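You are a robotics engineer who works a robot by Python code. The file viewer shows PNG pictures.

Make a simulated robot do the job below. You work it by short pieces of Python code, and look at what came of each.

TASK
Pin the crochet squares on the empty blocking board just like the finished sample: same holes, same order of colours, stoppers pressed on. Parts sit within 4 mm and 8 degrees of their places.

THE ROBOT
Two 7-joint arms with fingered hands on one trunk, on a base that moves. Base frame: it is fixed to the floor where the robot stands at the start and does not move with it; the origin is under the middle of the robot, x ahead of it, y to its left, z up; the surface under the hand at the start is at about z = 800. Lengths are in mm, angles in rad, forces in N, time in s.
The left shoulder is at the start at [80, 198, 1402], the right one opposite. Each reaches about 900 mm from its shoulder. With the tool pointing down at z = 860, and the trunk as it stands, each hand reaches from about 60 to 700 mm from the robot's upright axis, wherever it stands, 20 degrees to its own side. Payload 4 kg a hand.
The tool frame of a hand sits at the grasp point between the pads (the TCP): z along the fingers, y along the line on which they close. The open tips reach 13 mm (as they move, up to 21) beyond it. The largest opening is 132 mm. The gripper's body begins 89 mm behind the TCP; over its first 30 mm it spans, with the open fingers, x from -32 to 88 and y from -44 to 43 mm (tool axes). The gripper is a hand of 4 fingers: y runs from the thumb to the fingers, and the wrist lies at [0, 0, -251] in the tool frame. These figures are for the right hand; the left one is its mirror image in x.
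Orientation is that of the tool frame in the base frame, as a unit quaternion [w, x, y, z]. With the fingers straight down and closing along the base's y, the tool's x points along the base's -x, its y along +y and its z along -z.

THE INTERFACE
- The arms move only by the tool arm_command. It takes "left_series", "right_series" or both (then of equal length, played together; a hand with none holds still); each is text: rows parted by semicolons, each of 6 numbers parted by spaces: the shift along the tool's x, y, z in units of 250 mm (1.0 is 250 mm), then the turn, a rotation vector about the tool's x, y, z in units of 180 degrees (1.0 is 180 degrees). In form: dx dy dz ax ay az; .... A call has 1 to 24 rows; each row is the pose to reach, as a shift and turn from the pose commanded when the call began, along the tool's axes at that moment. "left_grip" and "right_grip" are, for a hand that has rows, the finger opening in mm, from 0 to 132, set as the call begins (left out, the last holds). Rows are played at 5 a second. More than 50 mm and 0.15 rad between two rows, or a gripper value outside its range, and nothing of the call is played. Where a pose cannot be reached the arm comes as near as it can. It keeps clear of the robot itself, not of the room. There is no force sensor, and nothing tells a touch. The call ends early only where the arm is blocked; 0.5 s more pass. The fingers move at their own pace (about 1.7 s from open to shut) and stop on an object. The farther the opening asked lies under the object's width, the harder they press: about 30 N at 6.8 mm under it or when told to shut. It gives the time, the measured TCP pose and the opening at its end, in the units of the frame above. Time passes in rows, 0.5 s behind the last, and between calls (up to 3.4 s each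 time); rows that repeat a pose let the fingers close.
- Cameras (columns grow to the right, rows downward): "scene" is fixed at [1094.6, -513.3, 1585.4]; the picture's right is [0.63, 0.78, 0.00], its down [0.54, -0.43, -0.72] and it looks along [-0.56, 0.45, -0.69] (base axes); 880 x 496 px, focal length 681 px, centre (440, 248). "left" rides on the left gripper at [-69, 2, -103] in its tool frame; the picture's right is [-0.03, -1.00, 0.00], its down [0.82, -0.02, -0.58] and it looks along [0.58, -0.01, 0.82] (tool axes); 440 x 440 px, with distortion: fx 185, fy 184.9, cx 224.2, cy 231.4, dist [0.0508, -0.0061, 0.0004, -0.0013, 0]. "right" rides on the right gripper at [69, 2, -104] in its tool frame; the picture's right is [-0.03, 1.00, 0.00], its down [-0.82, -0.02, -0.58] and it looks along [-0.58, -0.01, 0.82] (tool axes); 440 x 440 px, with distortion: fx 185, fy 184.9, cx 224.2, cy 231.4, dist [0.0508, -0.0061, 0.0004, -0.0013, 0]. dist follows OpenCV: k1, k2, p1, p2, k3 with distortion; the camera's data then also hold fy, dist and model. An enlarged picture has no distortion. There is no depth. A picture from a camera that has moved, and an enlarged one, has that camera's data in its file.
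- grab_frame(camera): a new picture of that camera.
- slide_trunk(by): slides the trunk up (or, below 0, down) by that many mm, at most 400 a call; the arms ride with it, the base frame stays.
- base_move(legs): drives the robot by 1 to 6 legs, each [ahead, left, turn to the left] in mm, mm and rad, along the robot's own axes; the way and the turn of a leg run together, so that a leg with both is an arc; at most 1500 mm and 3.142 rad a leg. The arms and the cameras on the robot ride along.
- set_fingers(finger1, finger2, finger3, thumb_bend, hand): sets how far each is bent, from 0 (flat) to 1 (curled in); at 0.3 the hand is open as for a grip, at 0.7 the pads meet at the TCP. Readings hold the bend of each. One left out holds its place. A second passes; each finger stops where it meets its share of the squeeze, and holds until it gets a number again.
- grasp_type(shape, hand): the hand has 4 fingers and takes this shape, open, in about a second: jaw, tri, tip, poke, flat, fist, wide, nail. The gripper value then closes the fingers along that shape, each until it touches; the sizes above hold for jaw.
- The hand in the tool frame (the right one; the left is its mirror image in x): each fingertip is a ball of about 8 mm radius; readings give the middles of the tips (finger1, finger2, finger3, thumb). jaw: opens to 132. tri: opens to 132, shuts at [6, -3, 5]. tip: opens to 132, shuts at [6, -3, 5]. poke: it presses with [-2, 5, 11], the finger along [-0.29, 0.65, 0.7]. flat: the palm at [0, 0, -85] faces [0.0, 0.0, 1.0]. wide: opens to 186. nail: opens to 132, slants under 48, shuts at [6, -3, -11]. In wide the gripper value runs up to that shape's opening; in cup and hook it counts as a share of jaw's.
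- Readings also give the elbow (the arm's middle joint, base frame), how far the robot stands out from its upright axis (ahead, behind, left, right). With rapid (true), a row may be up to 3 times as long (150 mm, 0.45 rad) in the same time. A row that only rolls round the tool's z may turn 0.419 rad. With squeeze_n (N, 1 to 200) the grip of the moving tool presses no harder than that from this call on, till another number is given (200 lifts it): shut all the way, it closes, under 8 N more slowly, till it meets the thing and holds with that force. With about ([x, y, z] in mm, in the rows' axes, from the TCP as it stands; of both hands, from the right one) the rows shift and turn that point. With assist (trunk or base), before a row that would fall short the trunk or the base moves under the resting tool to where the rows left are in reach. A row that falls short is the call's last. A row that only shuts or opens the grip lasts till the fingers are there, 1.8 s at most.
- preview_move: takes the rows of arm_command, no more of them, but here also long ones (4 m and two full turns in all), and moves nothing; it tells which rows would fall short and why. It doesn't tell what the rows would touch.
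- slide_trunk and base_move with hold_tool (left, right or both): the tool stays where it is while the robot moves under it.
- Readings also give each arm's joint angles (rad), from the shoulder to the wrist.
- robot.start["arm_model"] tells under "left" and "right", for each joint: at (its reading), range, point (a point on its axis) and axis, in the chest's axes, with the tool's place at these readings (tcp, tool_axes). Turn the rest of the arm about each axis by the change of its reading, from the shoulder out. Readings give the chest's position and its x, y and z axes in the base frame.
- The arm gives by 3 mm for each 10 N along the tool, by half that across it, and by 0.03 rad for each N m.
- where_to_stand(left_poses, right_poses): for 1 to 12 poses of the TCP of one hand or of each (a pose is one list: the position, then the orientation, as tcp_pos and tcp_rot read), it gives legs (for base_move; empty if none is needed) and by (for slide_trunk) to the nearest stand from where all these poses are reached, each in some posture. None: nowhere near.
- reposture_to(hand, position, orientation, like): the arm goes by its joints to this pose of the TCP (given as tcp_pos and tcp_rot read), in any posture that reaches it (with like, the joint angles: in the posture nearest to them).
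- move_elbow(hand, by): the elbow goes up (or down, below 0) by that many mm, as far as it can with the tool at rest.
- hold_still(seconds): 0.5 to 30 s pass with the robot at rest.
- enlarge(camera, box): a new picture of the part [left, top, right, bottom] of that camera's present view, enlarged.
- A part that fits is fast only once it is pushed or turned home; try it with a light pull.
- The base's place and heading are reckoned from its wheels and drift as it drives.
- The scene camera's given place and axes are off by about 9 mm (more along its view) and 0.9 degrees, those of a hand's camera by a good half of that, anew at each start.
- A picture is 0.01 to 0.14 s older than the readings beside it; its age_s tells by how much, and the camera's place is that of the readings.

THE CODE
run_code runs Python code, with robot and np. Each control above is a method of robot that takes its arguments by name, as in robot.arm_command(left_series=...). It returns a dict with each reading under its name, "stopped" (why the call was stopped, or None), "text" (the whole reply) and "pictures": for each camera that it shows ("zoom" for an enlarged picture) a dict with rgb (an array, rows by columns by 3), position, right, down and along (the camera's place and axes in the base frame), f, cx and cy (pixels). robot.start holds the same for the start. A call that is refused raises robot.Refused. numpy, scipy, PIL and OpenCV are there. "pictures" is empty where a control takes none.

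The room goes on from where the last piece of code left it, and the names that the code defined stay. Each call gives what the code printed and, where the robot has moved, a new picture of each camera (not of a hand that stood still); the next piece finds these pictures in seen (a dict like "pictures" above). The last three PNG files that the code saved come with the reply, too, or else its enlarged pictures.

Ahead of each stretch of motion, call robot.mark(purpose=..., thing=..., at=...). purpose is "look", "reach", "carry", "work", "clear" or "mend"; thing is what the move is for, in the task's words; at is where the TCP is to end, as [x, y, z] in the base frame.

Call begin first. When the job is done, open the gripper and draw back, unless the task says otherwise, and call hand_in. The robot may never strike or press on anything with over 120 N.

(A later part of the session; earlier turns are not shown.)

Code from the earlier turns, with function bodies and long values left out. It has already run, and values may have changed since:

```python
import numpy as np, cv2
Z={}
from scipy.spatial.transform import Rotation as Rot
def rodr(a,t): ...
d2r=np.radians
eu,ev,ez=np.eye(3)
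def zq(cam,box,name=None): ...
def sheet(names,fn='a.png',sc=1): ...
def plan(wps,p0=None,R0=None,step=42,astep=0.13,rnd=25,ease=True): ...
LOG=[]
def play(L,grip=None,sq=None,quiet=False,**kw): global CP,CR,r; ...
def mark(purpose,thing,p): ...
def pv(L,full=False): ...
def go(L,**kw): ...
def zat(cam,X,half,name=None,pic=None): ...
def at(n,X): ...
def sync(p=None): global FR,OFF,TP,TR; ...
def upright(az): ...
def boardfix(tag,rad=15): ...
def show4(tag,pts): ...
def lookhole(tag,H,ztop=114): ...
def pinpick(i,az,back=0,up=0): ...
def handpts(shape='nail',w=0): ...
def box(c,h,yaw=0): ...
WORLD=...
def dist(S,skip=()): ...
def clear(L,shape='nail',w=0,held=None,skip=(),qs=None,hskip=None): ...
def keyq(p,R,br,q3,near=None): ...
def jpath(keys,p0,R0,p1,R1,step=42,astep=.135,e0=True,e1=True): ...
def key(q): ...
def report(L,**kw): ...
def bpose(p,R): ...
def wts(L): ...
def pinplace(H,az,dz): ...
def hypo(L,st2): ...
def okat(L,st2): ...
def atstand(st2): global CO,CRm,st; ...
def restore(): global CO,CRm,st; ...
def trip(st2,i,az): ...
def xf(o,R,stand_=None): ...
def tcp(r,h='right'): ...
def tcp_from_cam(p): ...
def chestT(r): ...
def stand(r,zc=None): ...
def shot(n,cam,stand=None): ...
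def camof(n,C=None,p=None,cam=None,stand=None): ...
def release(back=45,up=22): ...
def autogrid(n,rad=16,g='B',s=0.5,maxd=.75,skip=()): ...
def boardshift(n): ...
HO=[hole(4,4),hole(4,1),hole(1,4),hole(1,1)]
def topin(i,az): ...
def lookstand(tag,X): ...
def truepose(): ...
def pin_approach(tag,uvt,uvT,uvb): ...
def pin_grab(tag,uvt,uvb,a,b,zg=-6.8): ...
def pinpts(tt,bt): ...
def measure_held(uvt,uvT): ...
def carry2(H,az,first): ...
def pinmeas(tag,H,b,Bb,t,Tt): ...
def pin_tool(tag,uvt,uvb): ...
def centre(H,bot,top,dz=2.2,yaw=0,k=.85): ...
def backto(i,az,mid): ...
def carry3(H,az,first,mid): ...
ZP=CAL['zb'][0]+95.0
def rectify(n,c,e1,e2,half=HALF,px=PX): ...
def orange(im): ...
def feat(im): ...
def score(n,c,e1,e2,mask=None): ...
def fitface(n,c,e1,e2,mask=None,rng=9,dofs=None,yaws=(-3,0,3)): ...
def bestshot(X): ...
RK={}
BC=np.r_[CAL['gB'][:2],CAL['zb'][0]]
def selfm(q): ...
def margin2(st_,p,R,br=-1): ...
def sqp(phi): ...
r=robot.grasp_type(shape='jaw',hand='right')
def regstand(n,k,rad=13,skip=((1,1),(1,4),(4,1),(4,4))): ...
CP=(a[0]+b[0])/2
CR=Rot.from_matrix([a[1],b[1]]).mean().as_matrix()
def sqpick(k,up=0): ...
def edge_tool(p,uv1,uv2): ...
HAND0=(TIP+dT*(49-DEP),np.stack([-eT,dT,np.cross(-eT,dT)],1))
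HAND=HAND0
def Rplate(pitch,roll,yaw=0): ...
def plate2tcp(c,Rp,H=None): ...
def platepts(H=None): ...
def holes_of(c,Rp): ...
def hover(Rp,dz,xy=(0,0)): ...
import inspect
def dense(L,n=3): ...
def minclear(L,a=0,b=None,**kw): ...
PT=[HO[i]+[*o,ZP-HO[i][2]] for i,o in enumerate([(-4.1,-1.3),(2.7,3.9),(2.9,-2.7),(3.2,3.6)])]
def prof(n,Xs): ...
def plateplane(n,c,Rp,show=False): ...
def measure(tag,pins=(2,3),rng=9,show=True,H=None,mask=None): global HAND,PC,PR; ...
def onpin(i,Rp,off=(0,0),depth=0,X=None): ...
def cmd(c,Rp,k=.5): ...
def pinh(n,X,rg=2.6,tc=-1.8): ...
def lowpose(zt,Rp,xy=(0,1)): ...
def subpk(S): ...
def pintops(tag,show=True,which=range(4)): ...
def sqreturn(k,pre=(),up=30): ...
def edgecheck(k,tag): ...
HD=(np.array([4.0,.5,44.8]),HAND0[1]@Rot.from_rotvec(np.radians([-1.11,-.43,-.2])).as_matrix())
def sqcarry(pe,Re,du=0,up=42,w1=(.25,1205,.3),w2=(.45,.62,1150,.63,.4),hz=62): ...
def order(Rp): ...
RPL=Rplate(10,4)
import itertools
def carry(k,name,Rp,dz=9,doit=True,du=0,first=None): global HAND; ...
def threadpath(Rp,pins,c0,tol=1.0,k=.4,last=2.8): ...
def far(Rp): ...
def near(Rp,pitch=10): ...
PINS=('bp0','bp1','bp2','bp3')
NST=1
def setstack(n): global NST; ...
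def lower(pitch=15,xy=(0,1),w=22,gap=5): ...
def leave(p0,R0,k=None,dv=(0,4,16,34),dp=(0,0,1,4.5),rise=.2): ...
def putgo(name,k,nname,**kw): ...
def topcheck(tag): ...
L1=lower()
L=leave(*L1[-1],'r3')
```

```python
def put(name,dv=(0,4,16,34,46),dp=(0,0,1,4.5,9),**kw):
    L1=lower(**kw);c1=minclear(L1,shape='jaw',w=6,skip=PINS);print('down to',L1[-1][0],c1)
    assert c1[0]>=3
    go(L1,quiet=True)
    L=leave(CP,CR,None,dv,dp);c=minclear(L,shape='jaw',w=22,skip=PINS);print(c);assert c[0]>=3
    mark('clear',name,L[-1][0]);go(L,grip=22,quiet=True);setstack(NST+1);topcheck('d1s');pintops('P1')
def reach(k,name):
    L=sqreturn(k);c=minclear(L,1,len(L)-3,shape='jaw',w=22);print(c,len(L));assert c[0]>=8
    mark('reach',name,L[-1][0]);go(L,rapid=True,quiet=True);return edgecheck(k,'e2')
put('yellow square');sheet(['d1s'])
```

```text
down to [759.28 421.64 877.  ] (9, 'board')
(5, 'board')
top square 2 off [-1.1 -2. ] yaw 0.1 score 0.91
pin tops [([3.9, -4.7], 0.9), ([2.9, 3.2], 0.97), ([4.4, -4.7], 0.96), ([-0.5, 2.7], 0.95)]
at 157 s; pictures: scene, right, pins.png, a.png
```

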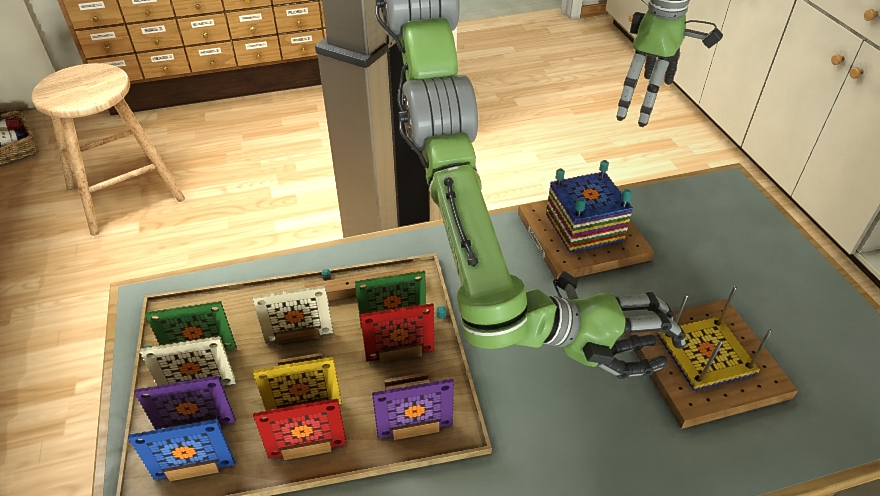

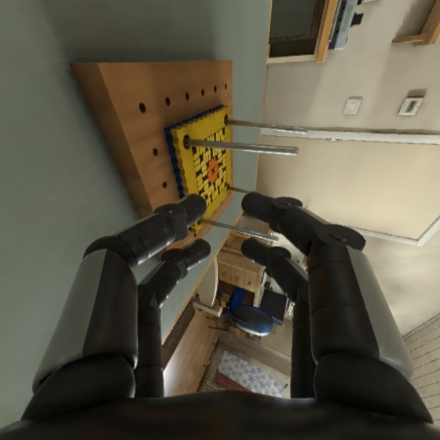

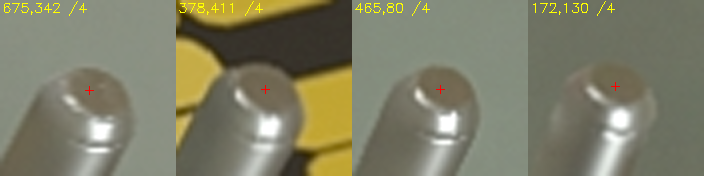

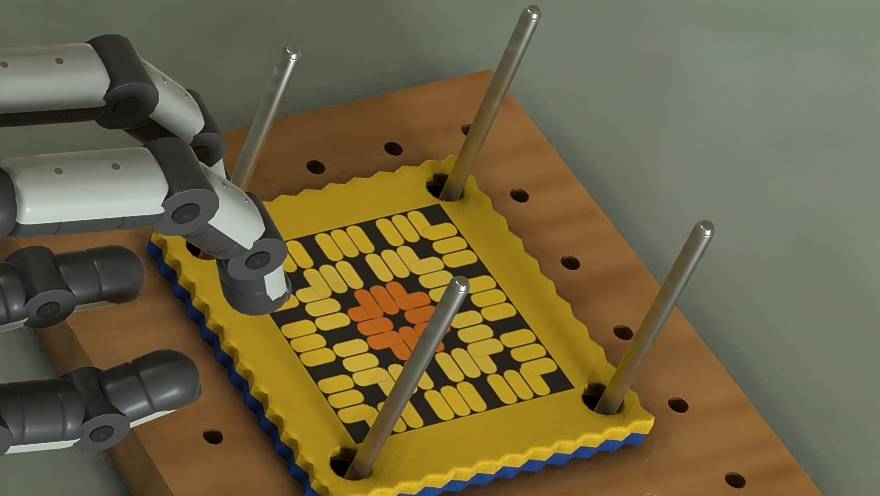

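```python
sync();zq('right',[200,100,360,260],'k1');shot('k1','right')
print([np.round(pinh('k1',PT[i],rg=4,tc=-1),2) for i in (2,3,1)])
im=cv2.resize(Z['k1']['rgb'],None,fx=2,fy=2,interpolation=cv2.INTER_CUBIC)
for X in PT:
    uv=at('k1',X)*2;cv2.drawMarker(im,(int(uv[0]),int(uv[1])),(255,0,0),0,11,1)
sheet([im],'b.png');print(boardshift('d1s') if False else '')
```

```text
[array([-0.21, -0.45]), array([-0.28, -1.13]), array([-0.12, -1.45])]

at 157 s; pictures: b.png
```

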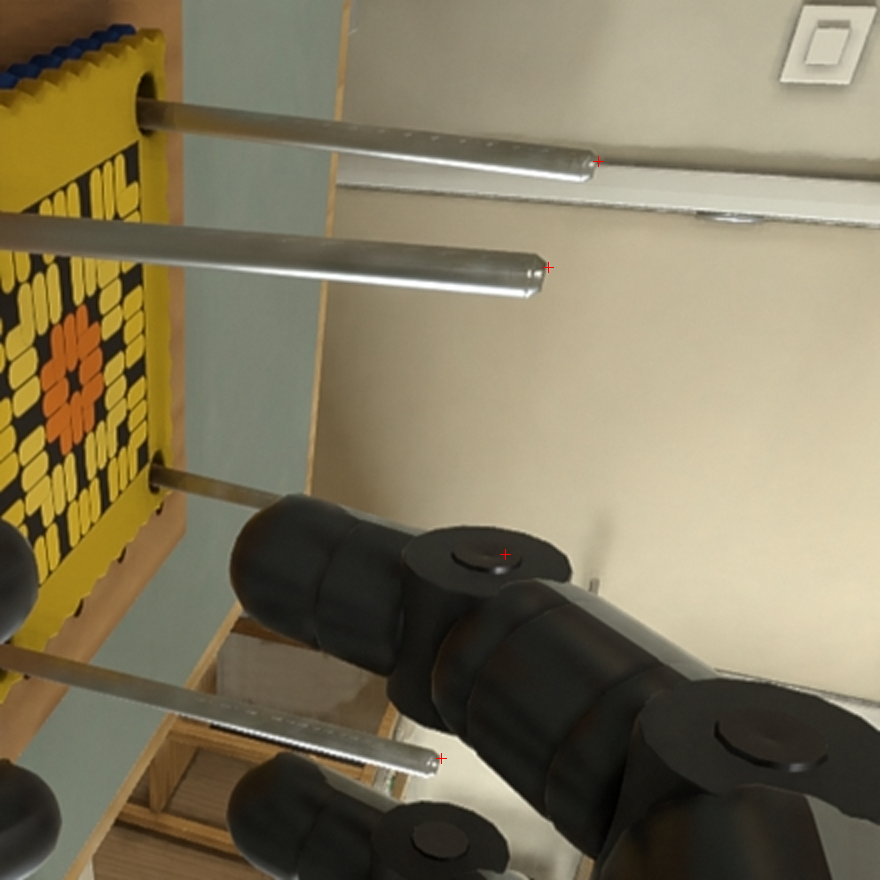

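```python
print(boardshift('d1s'))
reach('r3','red square')
```

```text
(10, array([ 0.11, -0.02,  0.  ]))
(16, 'r3') 17
square off the middle: at grip 0.5, tilt -0.1 -0.0 deg, res 0.10 tool y is [ 1.   -0.07  0.  ] OFF [-1.74 -0.14 -0.03]
at 161 s; pictures: scene, right, 643_zoom.png
```

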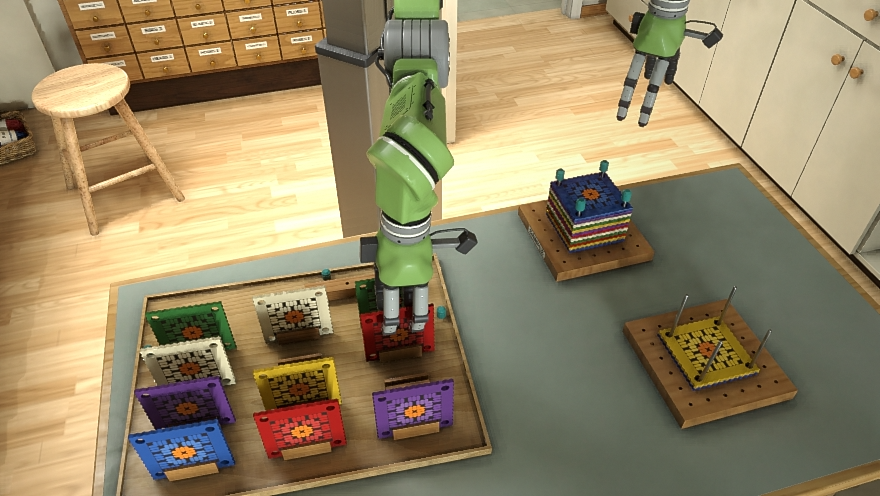

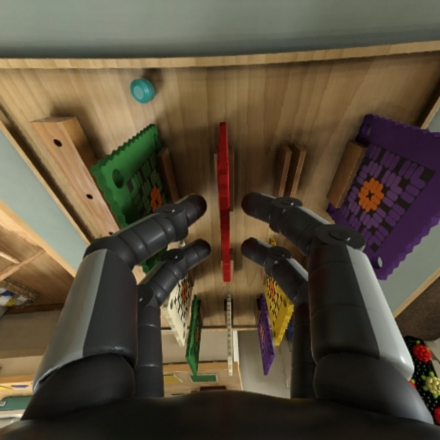

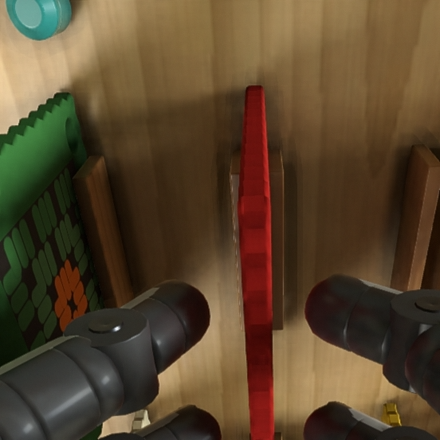

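```python
HD=(np.array([4.2,.3,45.3]),HAND0[1]@Rot.from_rotvec(np.radians([-.4,-.43,.2])).as_matrix())
def okm():
    d=np.degrees(Rot.from_matrix(HAND0[1].T@HAND[1]).as_rotvec());return np.abs(d).max()<3 and np.abs(HAND[0]-HD[0]).max()<5
if carry('r3','red square',RPL,dz=8):
    measure('h1',H=HD);assert okm()
    far(RPL);measure('h2',pins=(3,),H=HD)
```

```text
(28, 'bp3', 20, 'bp0') 18 (1205, 0.5, 1175, 0.58, 52) every row is in reach
grip 2.6
t 166.7 stop None cmd [763.4  416.11 945.3 ] err [0.19 0.42 1.9 ] ang [ 3.32 -0.71  1.37] w 2.6 q [ 0.79  0.07  0.62  0.77  1.95 -1.74 -1.07]
plate [  5.87  -2.7  940.35] pitch 9.7 roll 3.6 yaw -1.7 score 0.98 res 0.05 pins [[-1.69, 0.4], [-1.81, -1.05]] OFF [-0.11  0.3   1.05]
in hand [ 2.54  1.54 45.33] [-0.34 -0.58 -1.01]
hole-pin [[2.4, -0.4, 10.8], [1.9, -7.0, 24.0], [2.2, 2.1, 15.7], [5.5, -4.1, 28.9]]
[[4.5, -4.0, 14.4], [4.5, -4.0, 10.0], [4.5, -4.0, 4.2]]
plate [  1.92  -3.25 920.25] pitch 10.3 roll 3.7 yaw -0.5 score 0.98 res 0.51 pins [[-0.57, -2.2]] OFF [-0.01 -0.17  0.34]
in hand [ 5.11  0.31 46.39] [-0.39 -0.57 -0.97]
hole-pin [[-2.4, -0.2, -9.8], [-1.2, -6.7, 4.2], [-2.6, 0.6, -4.7], [2.4, -5.5, 9.3]]
at 168 s; pictures: scene, right, 650_zoom.png, 654_zoom.png, 655_zoom.png
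```

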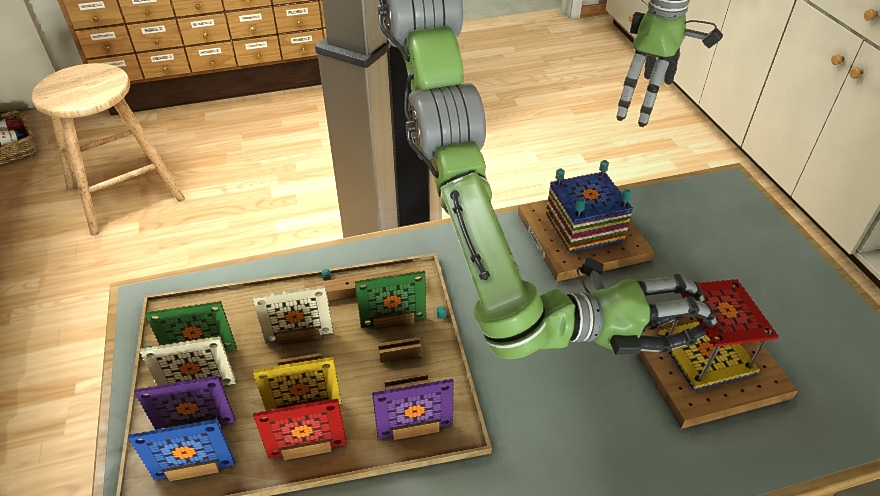

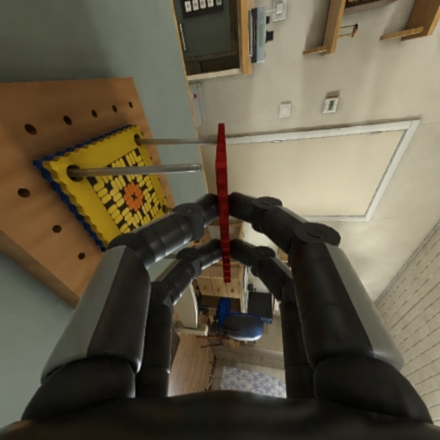

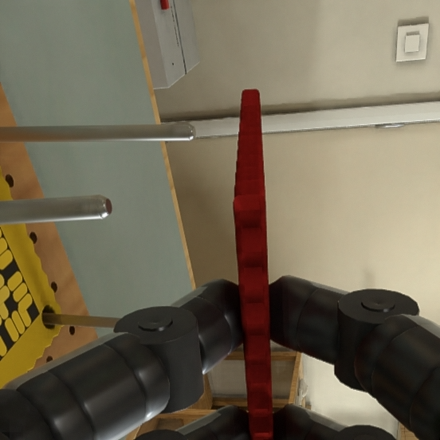

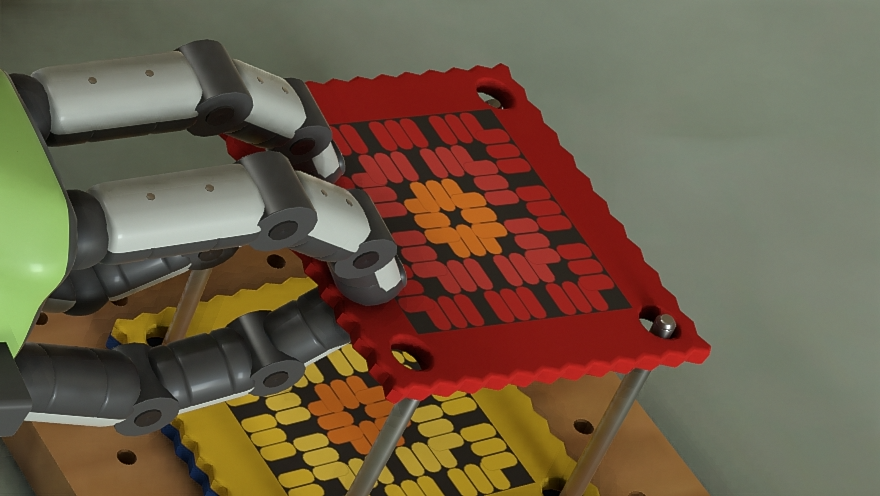

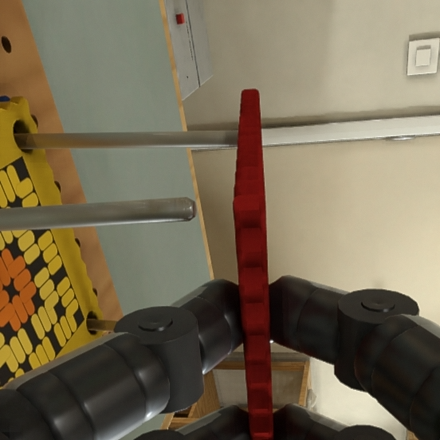

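```python
src=inspect.getsource(measure).replace("dz=-np.mean([p[0] for p in ph]) if ph else DZC","dz=DZC+.6*(-np.mean([p[0] for p in ph])-DZC) if ph else DZC")
exec(src);SRC_measure=src
near(RPL);measure('h3',pins=(),H=HD)
```

```text
[[2.2, 2.2, 1.7], [2.3, 3.2, 0.9], [2.3, 3.2, -3.5], [0.5, 2.5, -4.5], [0.5, 2.5, -9.3]]
plate [  3.21   0.36 904.22] pitch 10.1 roll -0.1 yaw 0.0 score 0.98 res 0.05 pins [] OFF [ 1.    1.05 -0.11]
in hand [ 3.13  0.17 43.88] [-0.45 -0.7  -0.97]
hole-pin [[-0.7, 3.8, -23.1], [0.3, -2.8, -9.3], [-1.1, 3.9, -23.2], [3.7, -2.3, -9.5]]
at 169 s; pictures: scene, right, 660_zoom.png, 661_zoom.png
```

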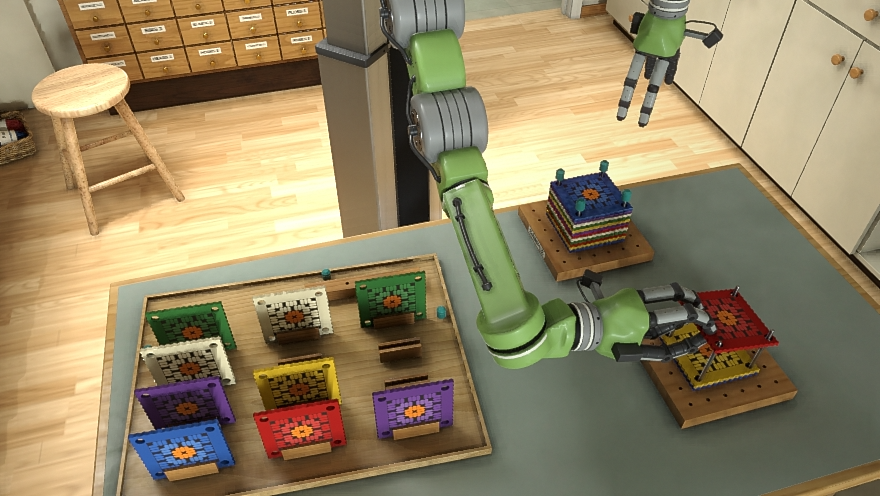

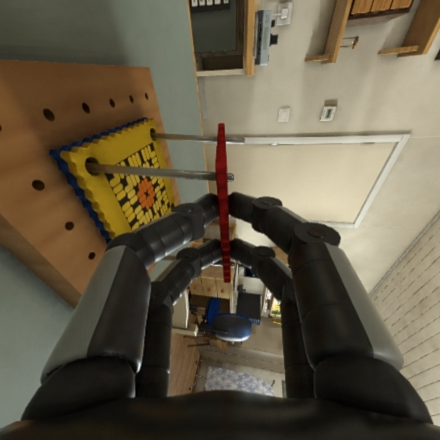

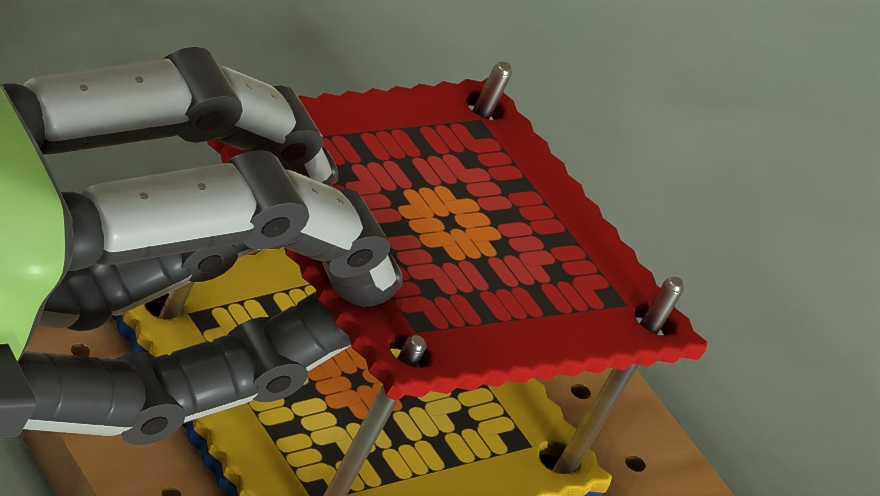

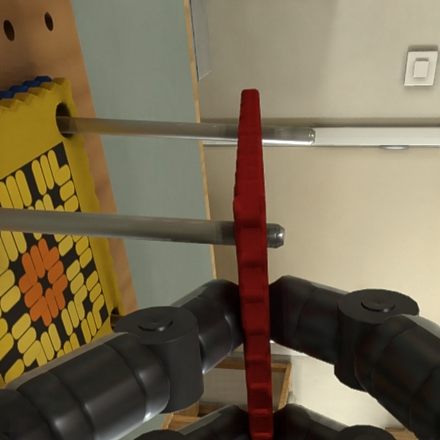

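```python
put('red square');sheet(['d1s'])
L=sqreturn('g3');report(L,shape='jaw',w=22);print(pv(L))
```

```text
down to [758.87 422.13 877.  ] (9, 'board')
(5, 'mystack')
top square 3 off [-1.  -1.7] yaw 0.0 score 0.92
pin tops [([3.5, -4.6], 0.92), ([2.8, 3.3], 0.97), ([3.6, -4.6], 0.96), ([3.7, 3.4], 0.94)]
[ 0.84  0.08  0.6   0.76  1.66 -1.78 -1.06] [756. 368. 886.] wr [733. 145. 999.] az 84 pitch 27 (34, 'bp3')
[ 0.85  0.    0.7   0.81  1.58 -1.82 -0.85] [747. 353. 887.] wr [ 726.  142. 1021.] az 84 pitch 32 (44, 'bp3')
[ 0.85 -0.07  0.8   0.84  1.52 -1.89 -0.64] [736. 337. 888.] wr [ 718.  139. 1042.] az 85 pitch 38 (53, 'table')
[ 0.86 -0.15  0.9   0.87  1.47 -1.99 -0.42] [719. 319. 893.] wr [ 709.  136. 1064.] az 87 pitch 43 (59, 'table')
[ 0.88 -0.24  1.02  0.89  1.46 -2.11 -0.21] [698. 299. 899.] wr [ 698.  131. 1086.] az 90 pitch 48 (68, 'table')
[ 0.89 -0.31  1.1   0.93  1.4  -2.13 -0.04] [694. 280. 905.] wr [ 687.  127. 1104.] az 87 pitch 53 (75, 'table')
[ 0.91 -0.39  1.18  0.96  1.34 -2.17  0.12] [686. 258. 911.] wr [ 674.  122. 1122.] az 85 pitch 57 (83, 'table')
[ 0.93 -0.47  1.27  0.99  1.3  -2.23  0.28] [672. 235. 919.] wr [ 660.  117. 1141.] az 84 pitch 62 (93, 'table')
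[ 0.95 -0.56  1.37  1.01  1.26 -2.3   0.45] [656. 210. 928.] wr [ 645.  111. 1158.] az 84 pitch 67 (73, 'g3')
[ 0.97 -0.64  1.45  1.03  1.23 -2.37  0.6 ] [638. 187. 934.] wr [ 633.  106. 1172.] az 86 pitch 71 (59, 'g3')
[ 0.99 -0.73  1.53  1.05  1.17 -2.42  0.72] [619. 160. 938.] wr [ 619.  101. 1182.] az 90 pitch 76 (41, 'g3')
[ 1.03 -0.8   1.51  1.17  1.03 -2.44  0.71] [597. 115. 938.] wr [ 597.   92. 1188.] az 88 pitch 85 (18, 'g3')
[ 1.06 -0.83  1.45  1.28  0.87 -2.41  0.67] [579.  75. 933.] wr [ 580.   86. 1184.] az -93 pitch 87 (15, 'g3')
[ 1.08 -0.84  1.42  1.33  0.8  -2.4   0.65] [570.  57. 932.] wr [ 572.   83. 1182.] az -94 pitch 84 (16, 'g3')
[ 1.08 -0.83  1.38  1.33  0.78 -2.37  0.63] [570.  57. 922.] wr [ 572.   83. 1172.] az -94 pitch 84 (9, 'g3')
[ 1.08 -0.81  1.34  1.33  0.75 -2.32  0.6 ] [570.  57. 910.] wr [ 572.   83. 1160.] az -94 pitch 84 (5, 'g3')
[ 1.08 -0.8   1.31  1.34  0.73 -2.3   0.59] [570.  57. 902.] wr [ 572.   83. 1152.] az -94 pitch 84 (5, 'g3')
every row is in reach
at 173 s; pictures: scene, right, pins.png, a.png
```

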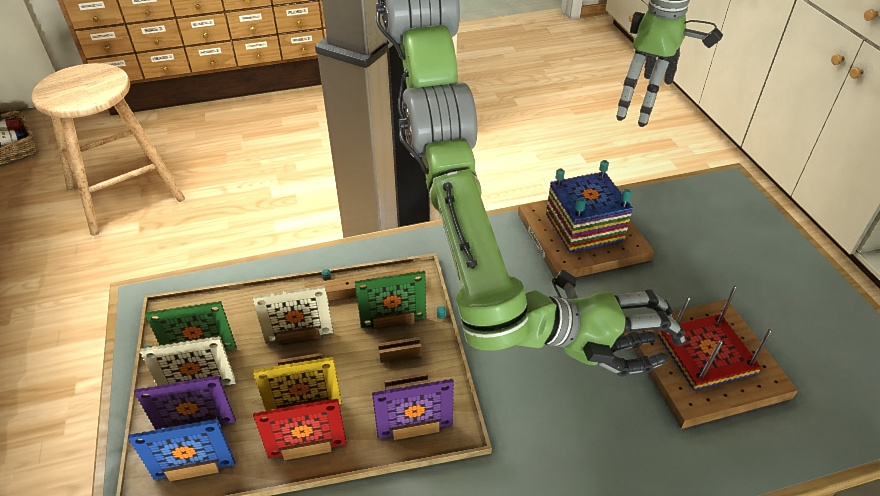

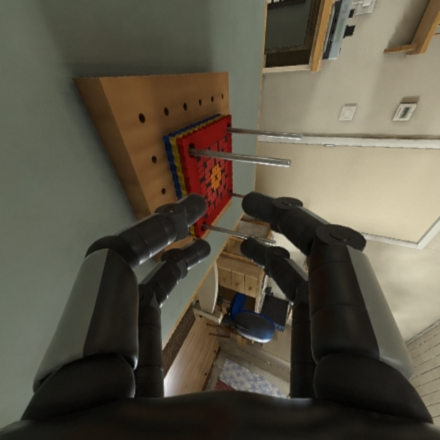

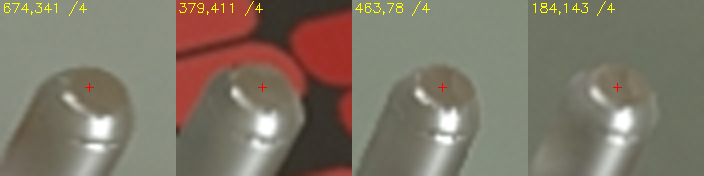

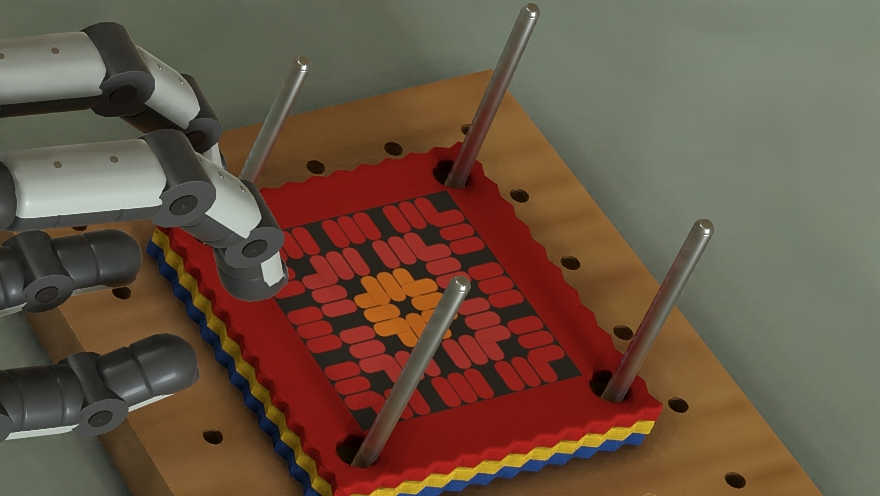

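```python
def choose():
    o=np.array([(PT[i]-HO[i])[:2] for i in range(4)]);mf=np.linalg.norm(o[0]-o[2]);mn=np.linalg.norm(o[1]-o[3])
    if max(mf,mn)<1.8: return Rplate(9,0)
    la=np.linalg.norm(o[2]-o[1]);lb=np.linalg.norm(o[0]-o[3]);return Rplate(10,4 if la<=lb+2 else -4)
def threadpath(Rp,pins,c0,tol=1.0,last=2.8):
    C=[np.array(c0,float)];tg=[onpin(i,Rp) for i in pins]
    if abs(tg[0][2]-tg[1][2])<1: tg=[(tg[0]+tg[1])/2];tol=.3
    for n,t in enumerate(tg):
        ref=C[-1][:2] if n+1==len(tg) else tg[n+1][:2]
        d=ref-t[:2];xy=t[:2]+d*min(1,tol/max(np.linalg.norm(d),1e-6));sh=np.linalg.norm(xy-C[-1][:2])
        if sh>1.0 or C[-1][2]-t[2]>6:
            za=min(t[2]+2.0,C[-1][2])
            if sh>3.5: C.append(np.r_[C[-1][:2]+(xy-C[-1][:2])*.85,za+(C[-1][2]-za)*.45])
            C.append(np.r_[xy,za])
        C.append(np.r_[xy,t[2]-((last if len(tg)>1 else 4) if n+1==len(tg) else 2.4)])
    return C[1:]
x=reach('g3','green square')
```

```text
(15, 'g3') 17
square off the middle: at grip 0.8, tilt 0.2 0.2 deg, res 0.05 tool y is [ 1.   -0.07  0.  ] OFF [-1.17 -1.14  0.33]
at 177 s; pictures: scene, right, 674_zoom.png
```

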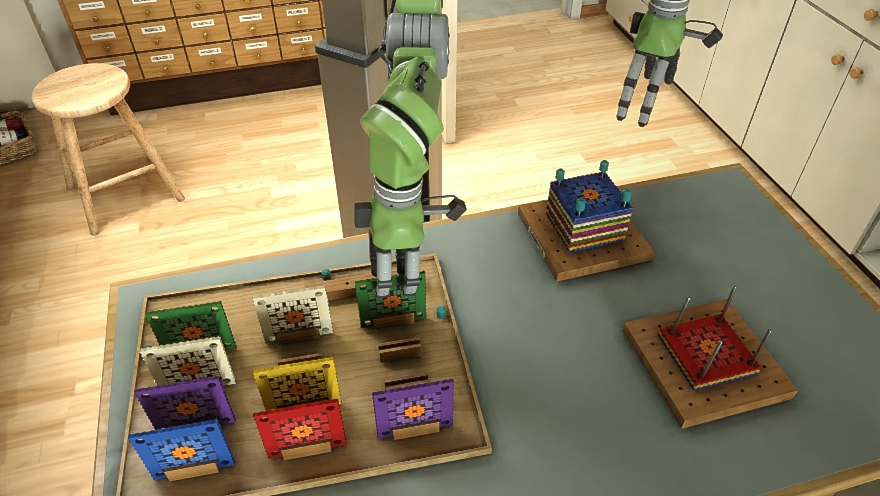

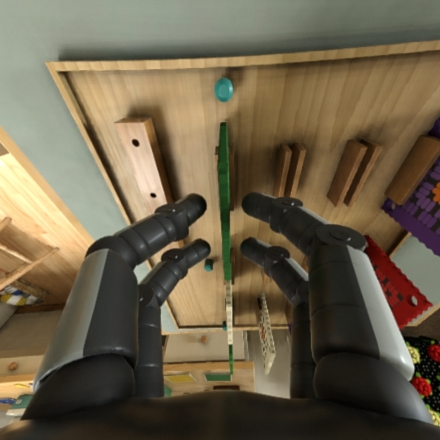

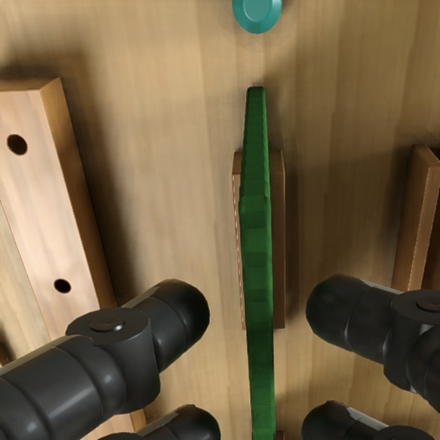

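```python
zq('right',[194,60,254,120],'stA1');shot('stA1','right');zq('right',[180,235,240,295],'stC1');shot('stC1','right')
for k_,p_ in dict(stA=(574.6,126.8),stB=(450,-27.5),stC=(530,-83),stD=(533,-295)).items(): WORLD[k_]=box([*p_,814],[8,8,9],0)
RPL=choose();print(RPL.round(2))
if carry('g3','green square',RPL,dz=8):
    measure('h1',H=HD);assert okm()
    far(RPL);measure('h2',pins=(3,),H=HD)
```

```text
[[ 1.   -0.   -0.  ]
 [ 0.    0.99  0.16]
 [ 0.   -0.16  0.99]]
(24, 'bp3', 19, 'bp0') 19 (1205, 0.5, 1175, 0.58, 52) every row is in reach
grip 0.0
Traceback (most recent call last):
  File "code138", line 4, in <module>
    if carry('g3','green square',RPL,dz=8):
       ~~~~~^^^^^^^^^^^^^^^^^^^^^^^^^^^^^^
  File "code127", line 17, in carry
    assert 1.5<w<7
           ^^^^^^^
AssertionError
at 178 s; pictures: scene, right, 676_zoom.png, 677_zoom.png
```

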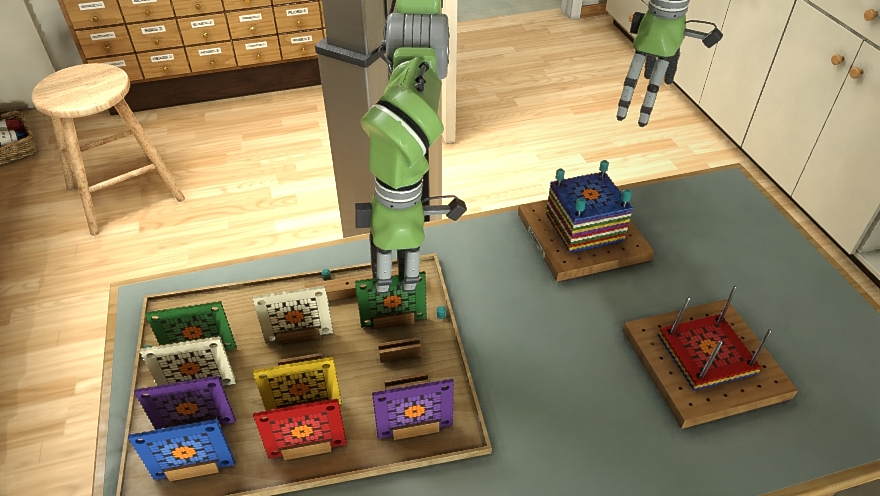

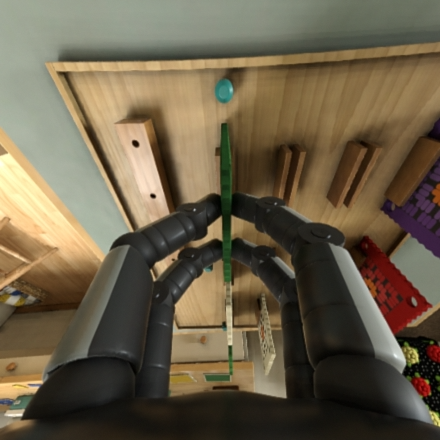

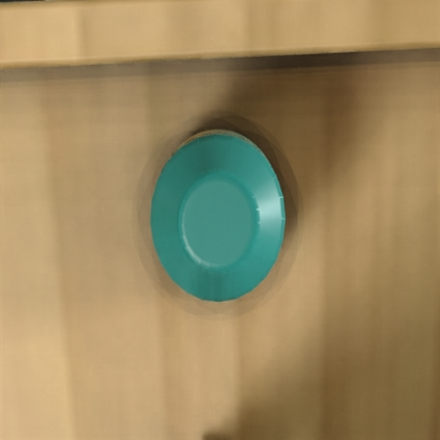

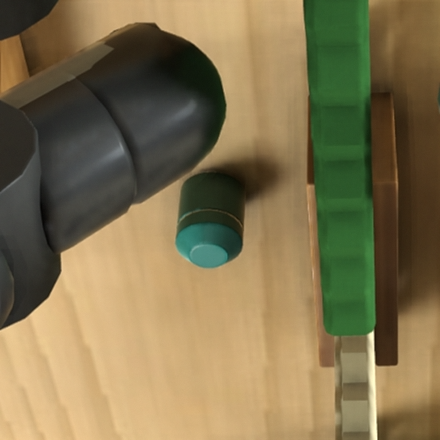

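```python
print(r['text'][:1500]);print(LOG[-4][2]['text'][:200])
edgecheck('g3','e3');sheet(['e3','h2r'],'b.png',sc=1.5)
for l in LOG[-22:]:
    print(l[2]['time'],l[2]['right_gripper_width'],{k:v for k,v in l[2].items() if k.startswith('right') and ('bend' in k or 'tip' in k)})
```

```text
time: 178.2
left_tcp_pos: [525.4, 387.4, 973.4]
left_tcp_rot: [-0.001, -0.192, 0.981, 0.0]
left_gripper_width: 131.9
left_shape: jaw
left_bend: [0.3, 0.3, 0.3, 0.3]
left_fingertips: [[-17.5, 73.9, 5.5], [18.0, 73.6, 5.3], [17.1, -74.3, 4.7], [-17.5, -73.7, 5.3]]
left_joint angles: [-0.463, -0.604, 1.468, 1.196, 1.843, 2.864, -2.407]
left_elbow: [237.8, 411.5, 1112.0]
right_tcp_pos: [546.0, -165.8, 901.7]
right_tcp_rot: [0.026, 0.852, 0.521, -0.042]
right_gripper_width: 0.0
right_shape: jaw
right_bend: [0.7, 0.7, 0.71, 0.7]
right_fingertips: [[18.4, 9.0, 5.2], [-17.2, 8.9, 4.6], [-18.0, -6.8, 4.2], [17.5, -5.7, 4.7]]
right_joint angles: [1.091, -0.82, 1.356, 1.349, 0.784, -2.365, 0.623]
right_elbow: [325.2, 53.2, 1095.2]
right joints allow a turn about the tool's z of: [2.443, -4.014]
trunk travel left (down, up): [-745.0, 95.0]
robot x, y, heading: [184.9, 197.3, 0.384]
stands out: [482.0, 275.0, 316.0, 531.0]
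chest position: [185.4, 199.5, 1333.7]
chest axes: [[0.9266, 0.376, -0.0009], [-0.376, 0.9266, 0.0007], [0.0011, -0.0003, 1.0]]
time: 170.8
left_tcp_pos: [525.0, 385.2, 972.3]
left_tcp_rot: [-0.001, -0.192, 0.981, 0.0]
left_gripper_width: 131.9
left_shape: jaw
left_bend: [0.3, 0.3, 0.3, 0.3]
left_fingertips: [[-17.5, 73.9, 5.5
square off the middle: at grip 1.4, tilt -0.5 -0.2 deg, res 0.05 tool y is [ 1.   -0.07  0.  ] OFF [-1.02  0.6   0.52]
133.2 2.5 {'right_bend': [0.7, 0.7, 0.71, 0.69], 'right_fingertips': [[18.4, 8.1, 3.7], [-18.2, 9.1, 5.0], [-18.2, -6.8, 5.4], [17.5, -6.8, 4.6]]}
134.9 2.5 {'right_bend': [0.7, 0.7, 0.71, 0.69], 'right_fingertips': [[18.4, 8.1, 3.7], [-18.2, 9.1, 5.0], [-18.2, -6.8, 5.4], [17.5, -6.8, 4.6]]}
136.1 2.5 {'right_bend': [0.7, 0.7, 0.71, 0.69], 'right_fingertips': [[18.4, 8.1, 3.7], [-18.2, 9.1, 5.0], [-18.2, -6.8, 5.4], [17.5, -6.8, 4.6]]}
137.4 2.5 {'right_bend': [0.7, 0.7, 0.71, 0.69], 'right_fingertips': [[18.4, 8.1, 3.7], [-18.2, 9.1, 5.0], [-18.2, -6.8, 5.4], [17.5, -6.8, 4.6]]}
139.0 2.6 {'right_bend': [0.7, 0.7, 0.71, 0.69], 'right_fingertips': [[18.4, 8.1, 3.7], [-17.9, 8.0, 4.9], [-18.2, -6.8, 5.4], [17.5, -6.8, 4.6]]}
141.3 22.8 {'right_bend': [0.63, 0.64, 0.63, 0.63], 'right_fingertips': [[18.4, 18.9, 4.9], [-18.2, 19.1, 6.5], [-18.4, -19.0, 4.7], [18.1, -18.8, 5.3]]}
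145.1 22.6 {'right_bend': [0.63, 0.64, 0.63, 0.63], 'right_fingertips': [[18.4, 18.9, 4.9], [-18.2, 19.1, 6.5], [-18.4, -19.0, 4.7], [18.1, -18.8, 5.3]]}
146.7 3.5 {'right_bend': [0.71, 0.7, 0.7, 0.68], 'right_fingertips': [[17.6, 7.2, 3.3], [-18.8, 6.5, 5.6], [-18.0, -8.5, 4.6], [17.9, -9.3, 3.9]]}
150.8 3.5 {'right_bend': [0.71, 0.7, 0.7, 0.68], 'right_fingertips': [[17.6, 7.2, 3.3], [-18.8, 6.5, 5.6], [-18.0, -8.5, 4.6], [17.9, -9.3, 3.9]]}
152.0 3.5 {'right_bend': [0.71, 0.7, 0.7, 0.68], 'right_fingertips': [[17.6, 7.2, 3.3], [-18.8, 6.5, 5.6], [-18.0, -8.5, 4.6], [17.9, -9.3, 3.9]]}
153.4 3.5 {'right_bend': [0.71, 0.7, 0.7, 0.68], 'right_fingertips': [[17.6, 7.2, 3.3], [-18.8, 6.5, 5.6], [-18.0, -8.5, 4.6], [17.9, -9.3, 3.9]]}
154.9 3.6 {'right_bend': [0.71, 0.7, 0.7, 0.68], 'right_fingertips': [[17.6, 7.2, 3.3], [-18.8, 6.5, 5.6], [-18.0, -8.5, 4.6], [18.4, -7.8, 4.6]]}
157.2 23.2 {'right_bend': [0.63, 0.63, 0.63, 0.63], 'right_fingertips': [[18.6, 18.6, 5.5], [-17.3, 19.5, 5.6], [-17.8, -19.9, 5.1], [18.9, -19.1, 4.8]]}
161.0 23.2 {'right_bend': [0.63, 0.63, 0.63, 0.63], 'right_fingertips': [[18.6, 18.6, 5.5], [-17.3, 19.5, 5.6], [-17.8, -19.9, 5.1], [18.9, -19.1, 4.8]]}
162.6 2.6 {'right_bend': [0.7, 0.7, 0.7, 0.69], 'right_fingertips': [[18.1, 6.5, 5.5], [-17.5, 8.9, 4.3], [-17.6, -8.5, 4.7], [18.5, -8.0, 5.3]]}
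166.7 2.6 {'right_bend': [0.7, 0.7, 0.7, 0.69], 'right_fingertips': [[18.1, 6.5, 5.5], [-17.5, 8.9, 4.3], [-18.1, -7.6, 3.1], [18.5, -8.0, 5.3]]}
167.7 2.5 {'right_bend': [0.7, 0.7, 0.7, 0.69], 'right_fingertips': [[18.1, 6.5, 5.5], [-17.5, 8.9, 4.3], [-18.1, -7.6, 3.1], [18.5, -8.0, 5.3]]}
169.4 2.5 {'right_bend': [0.7, 0.7, 0.7, 0.69], 'right_fingertips': [[18.1, 6.5, 5.5], [-17.5, 8.9, 4.3], [-18.1, -7.6, 3.1], [18.5, -8.0, 5.3]]}
170.8 2.7 {'right_bend': [0.7, 0.7, 0.7, 0.69], 'right_fingertips': [[18.1, 6.5, 5.5], [-17.5, 8.9, 4.3], [-18.1, -7.6, 3.1], [18.5, -8.0, 5.3]]}
173.1 21.1 {'right_bend': [0.63, 0.64, 0.63, 0.64], 'right_fingertips': [[17.3, 19.0, 4.1], [-18.0, 18.8, 5.3], [-17.8, -19.7, 5.1], [18.5, -18.9, 5.1]]}
176.7 21.1 {'right_bend': [0.63, 0.64, 0.63, 0.64], 'right_fingertips': [[17.3, 19.0, 4.1], [-18.0, 18.8, 5.3], [-17.8, -19.7, 5.1], [18.5, -18.9, 5.1]]}
178.2 0.0 {'right_bend': [0.7, 0.7, 0.71, 0.7], 'right_fingertips': [[18.4, 9.0, 5.2], [-17.2, 8.9, 4.6], [-18.0, -6.8, 4.2], [17.5, -5.7, 4.7]]}
at 178 s; pictures: b.png
```

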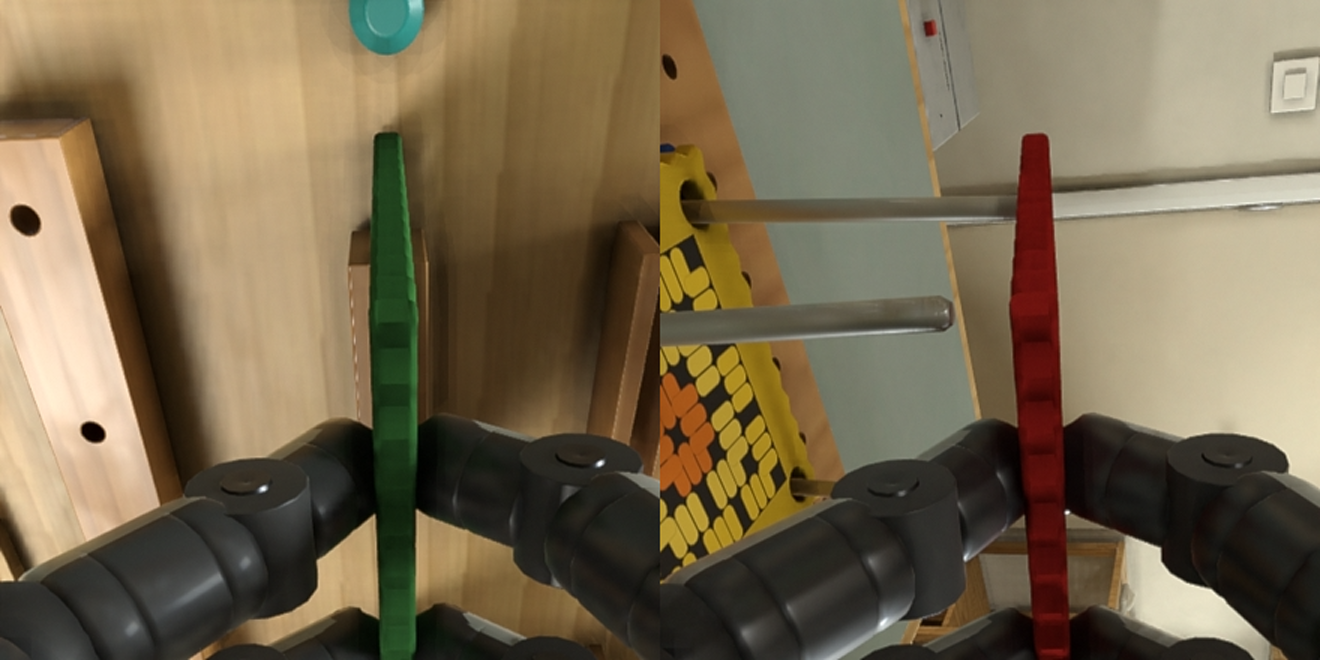

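```python
def carry(k,name,Rp,dz=9,doit=True,du=0,shut=True,z1s=(1205,1222)):
    global HAND
    HAND=HD;WORLD.pop(k,None);i=order(Rp)[0]
    pe,Re=plate2tcp(onpin(i,Rp,depth=-dz),Rp);C=[]
    for z1,s1,f2,z2,ro,hz in itertools.product(z1s,(.3,),(.5,.62),(1155,1175),(.45,.58),(52,64)):
        L=sqcarry(pe,Re,du=du,w1=(.25,z1,s1),w2=(.45,f2,z2,.64,ro),hz=hz);c=minclear(L,3,len(L)-1,shape='jaw',w=6,held=platepts())
        P=np.array([p for p,R in L]);ln=np.linalg.norm(np.diff(P,axis=0),axis=1).sum()
        C.append((min(c[0]+4,c[2],19)*-100+len(L)*10+ln*.1,L,c,(z1,f2,z2,ro,hz)))
    C.sort(key=lambda x:x[0])
    for _,L,c,par in C[:8]:
        t=pv(L)
        if 'every row' in t: break
    print(c,len(L),par,t)
    if doit and c[0]>=12 and c[2]>=14 and 'every row' in t:
        if shut:
            mark('reach',name,CP);play([(CP,CR)]*2,grip=0,sq=20,quiet=True);w=r['right_gripper_width'];print('grip',w);assert w<7
        mark('carry',name,L[-1][0]);play(L,rapid=True,quiet=True);return True
    report(L,shape='jaw',w=6,held=platepts());return False
if carry('g3','green square',RPL,dz=8,shut=False):
    measure('h1',H=HD);assert okm()
    far(RPL);measure('h2',pins=(3,),H=HD)
```

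```text
(24, 'bp3', 19, 'bp0') 19 (1205, 0.5, 1175, 0.58, 52) every row is in reach
plate [  3.17  -3.18 937.84] pitch 9.0 roll 0.8 yaw -1.5 score 0.94 res 0.18 pins [[-1.29, -0.65], [-1.43, -0.88]] OFF [-2.19 -0.02  1.38]
in hand [ 2.56  2.17 45.69] [-0.44  0.81 -1.08]
hole-pin [[0.6, -0.7, 10.7], [-0.7, -7.6, 22.9], [0.6, 1.5, 11.7], [-1.6, -5.4, 24.0]]
[[3.3, -3.4, 11.1], [3.3, -3.4, 5.1]]
plate [  3.28  -4.1  923.83] pitch 8.7 roll -0.1 yaw -0.0 score 0.94 res 1.45 pins [[-0.68, -3.08]] OFF [ 0.41 -2.08  2.09]
in hand [ 4.15  1.83 46.97] [-0.41  0.68 -1.08]
hole-pin [[-0.1, -0.5, -2.5], [0.4, -7.5, 9.2], [-0.2, -0.3, -2.6], [-0.5, -7.4, 9.1]]
at 183 s; pictures: scene, right, 687_zoom.png, 691_zoom.png, 692_zoom.png
```

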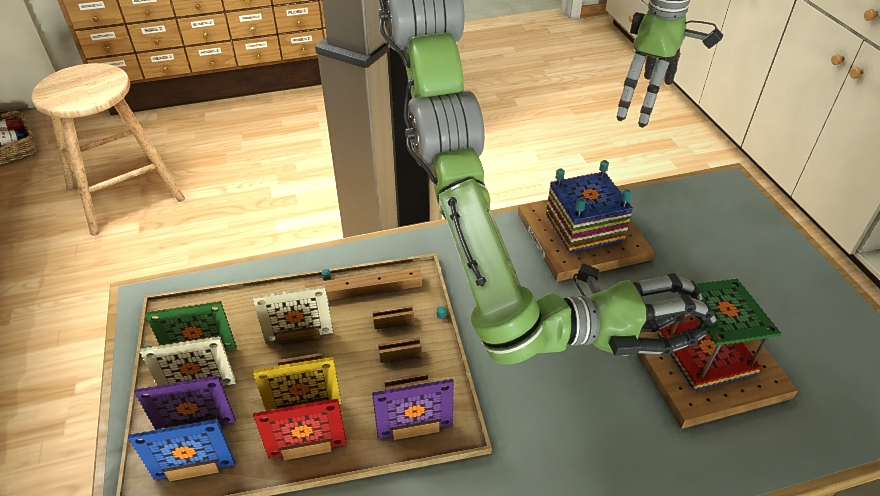

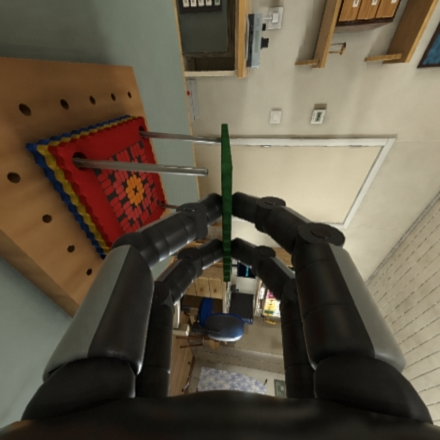

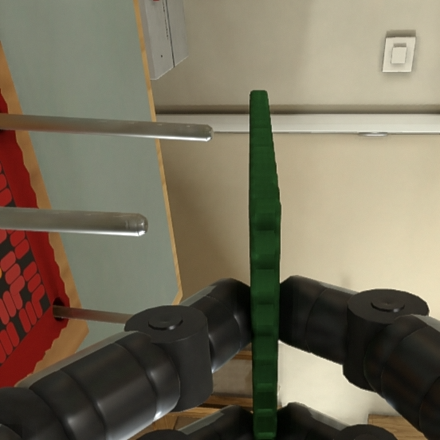

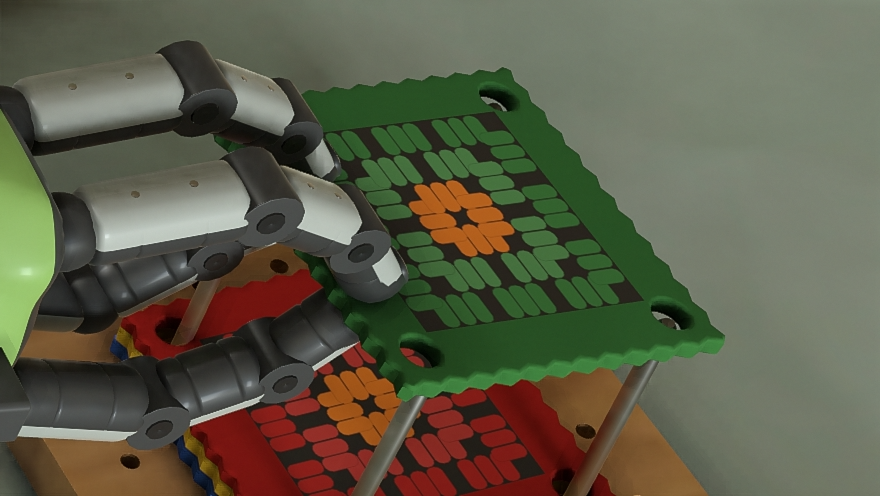

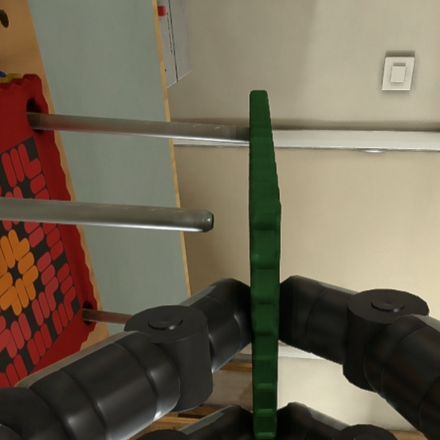

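```python
near(RPL);measure('h3',pins=(),H=HD)
```

```text
[[3.2, 1.9, 2.2], [3.2, 3.0, -1.1], [3.2, 3.0, -7.1]]
plate [  2.99   2.99 904.15] pitch 10.3 roll -0.1 yaw 0.0 score 0.94 res 0.21 pins [] OFF [0.51 1.77 0.95]
in hand [ 3.8   1.56 45.17] [-0.41  0.73 -1.12]
hole-pin [[-0.5, 6.4, -23.3], [0.2, -0.2, -9.3], [-0.5, 6.4, -23.4], [-0.7, -0.2, -9.4]]
at 184 s; pictures: scene, right, 697_zoom.png, 698_zoom.png
```

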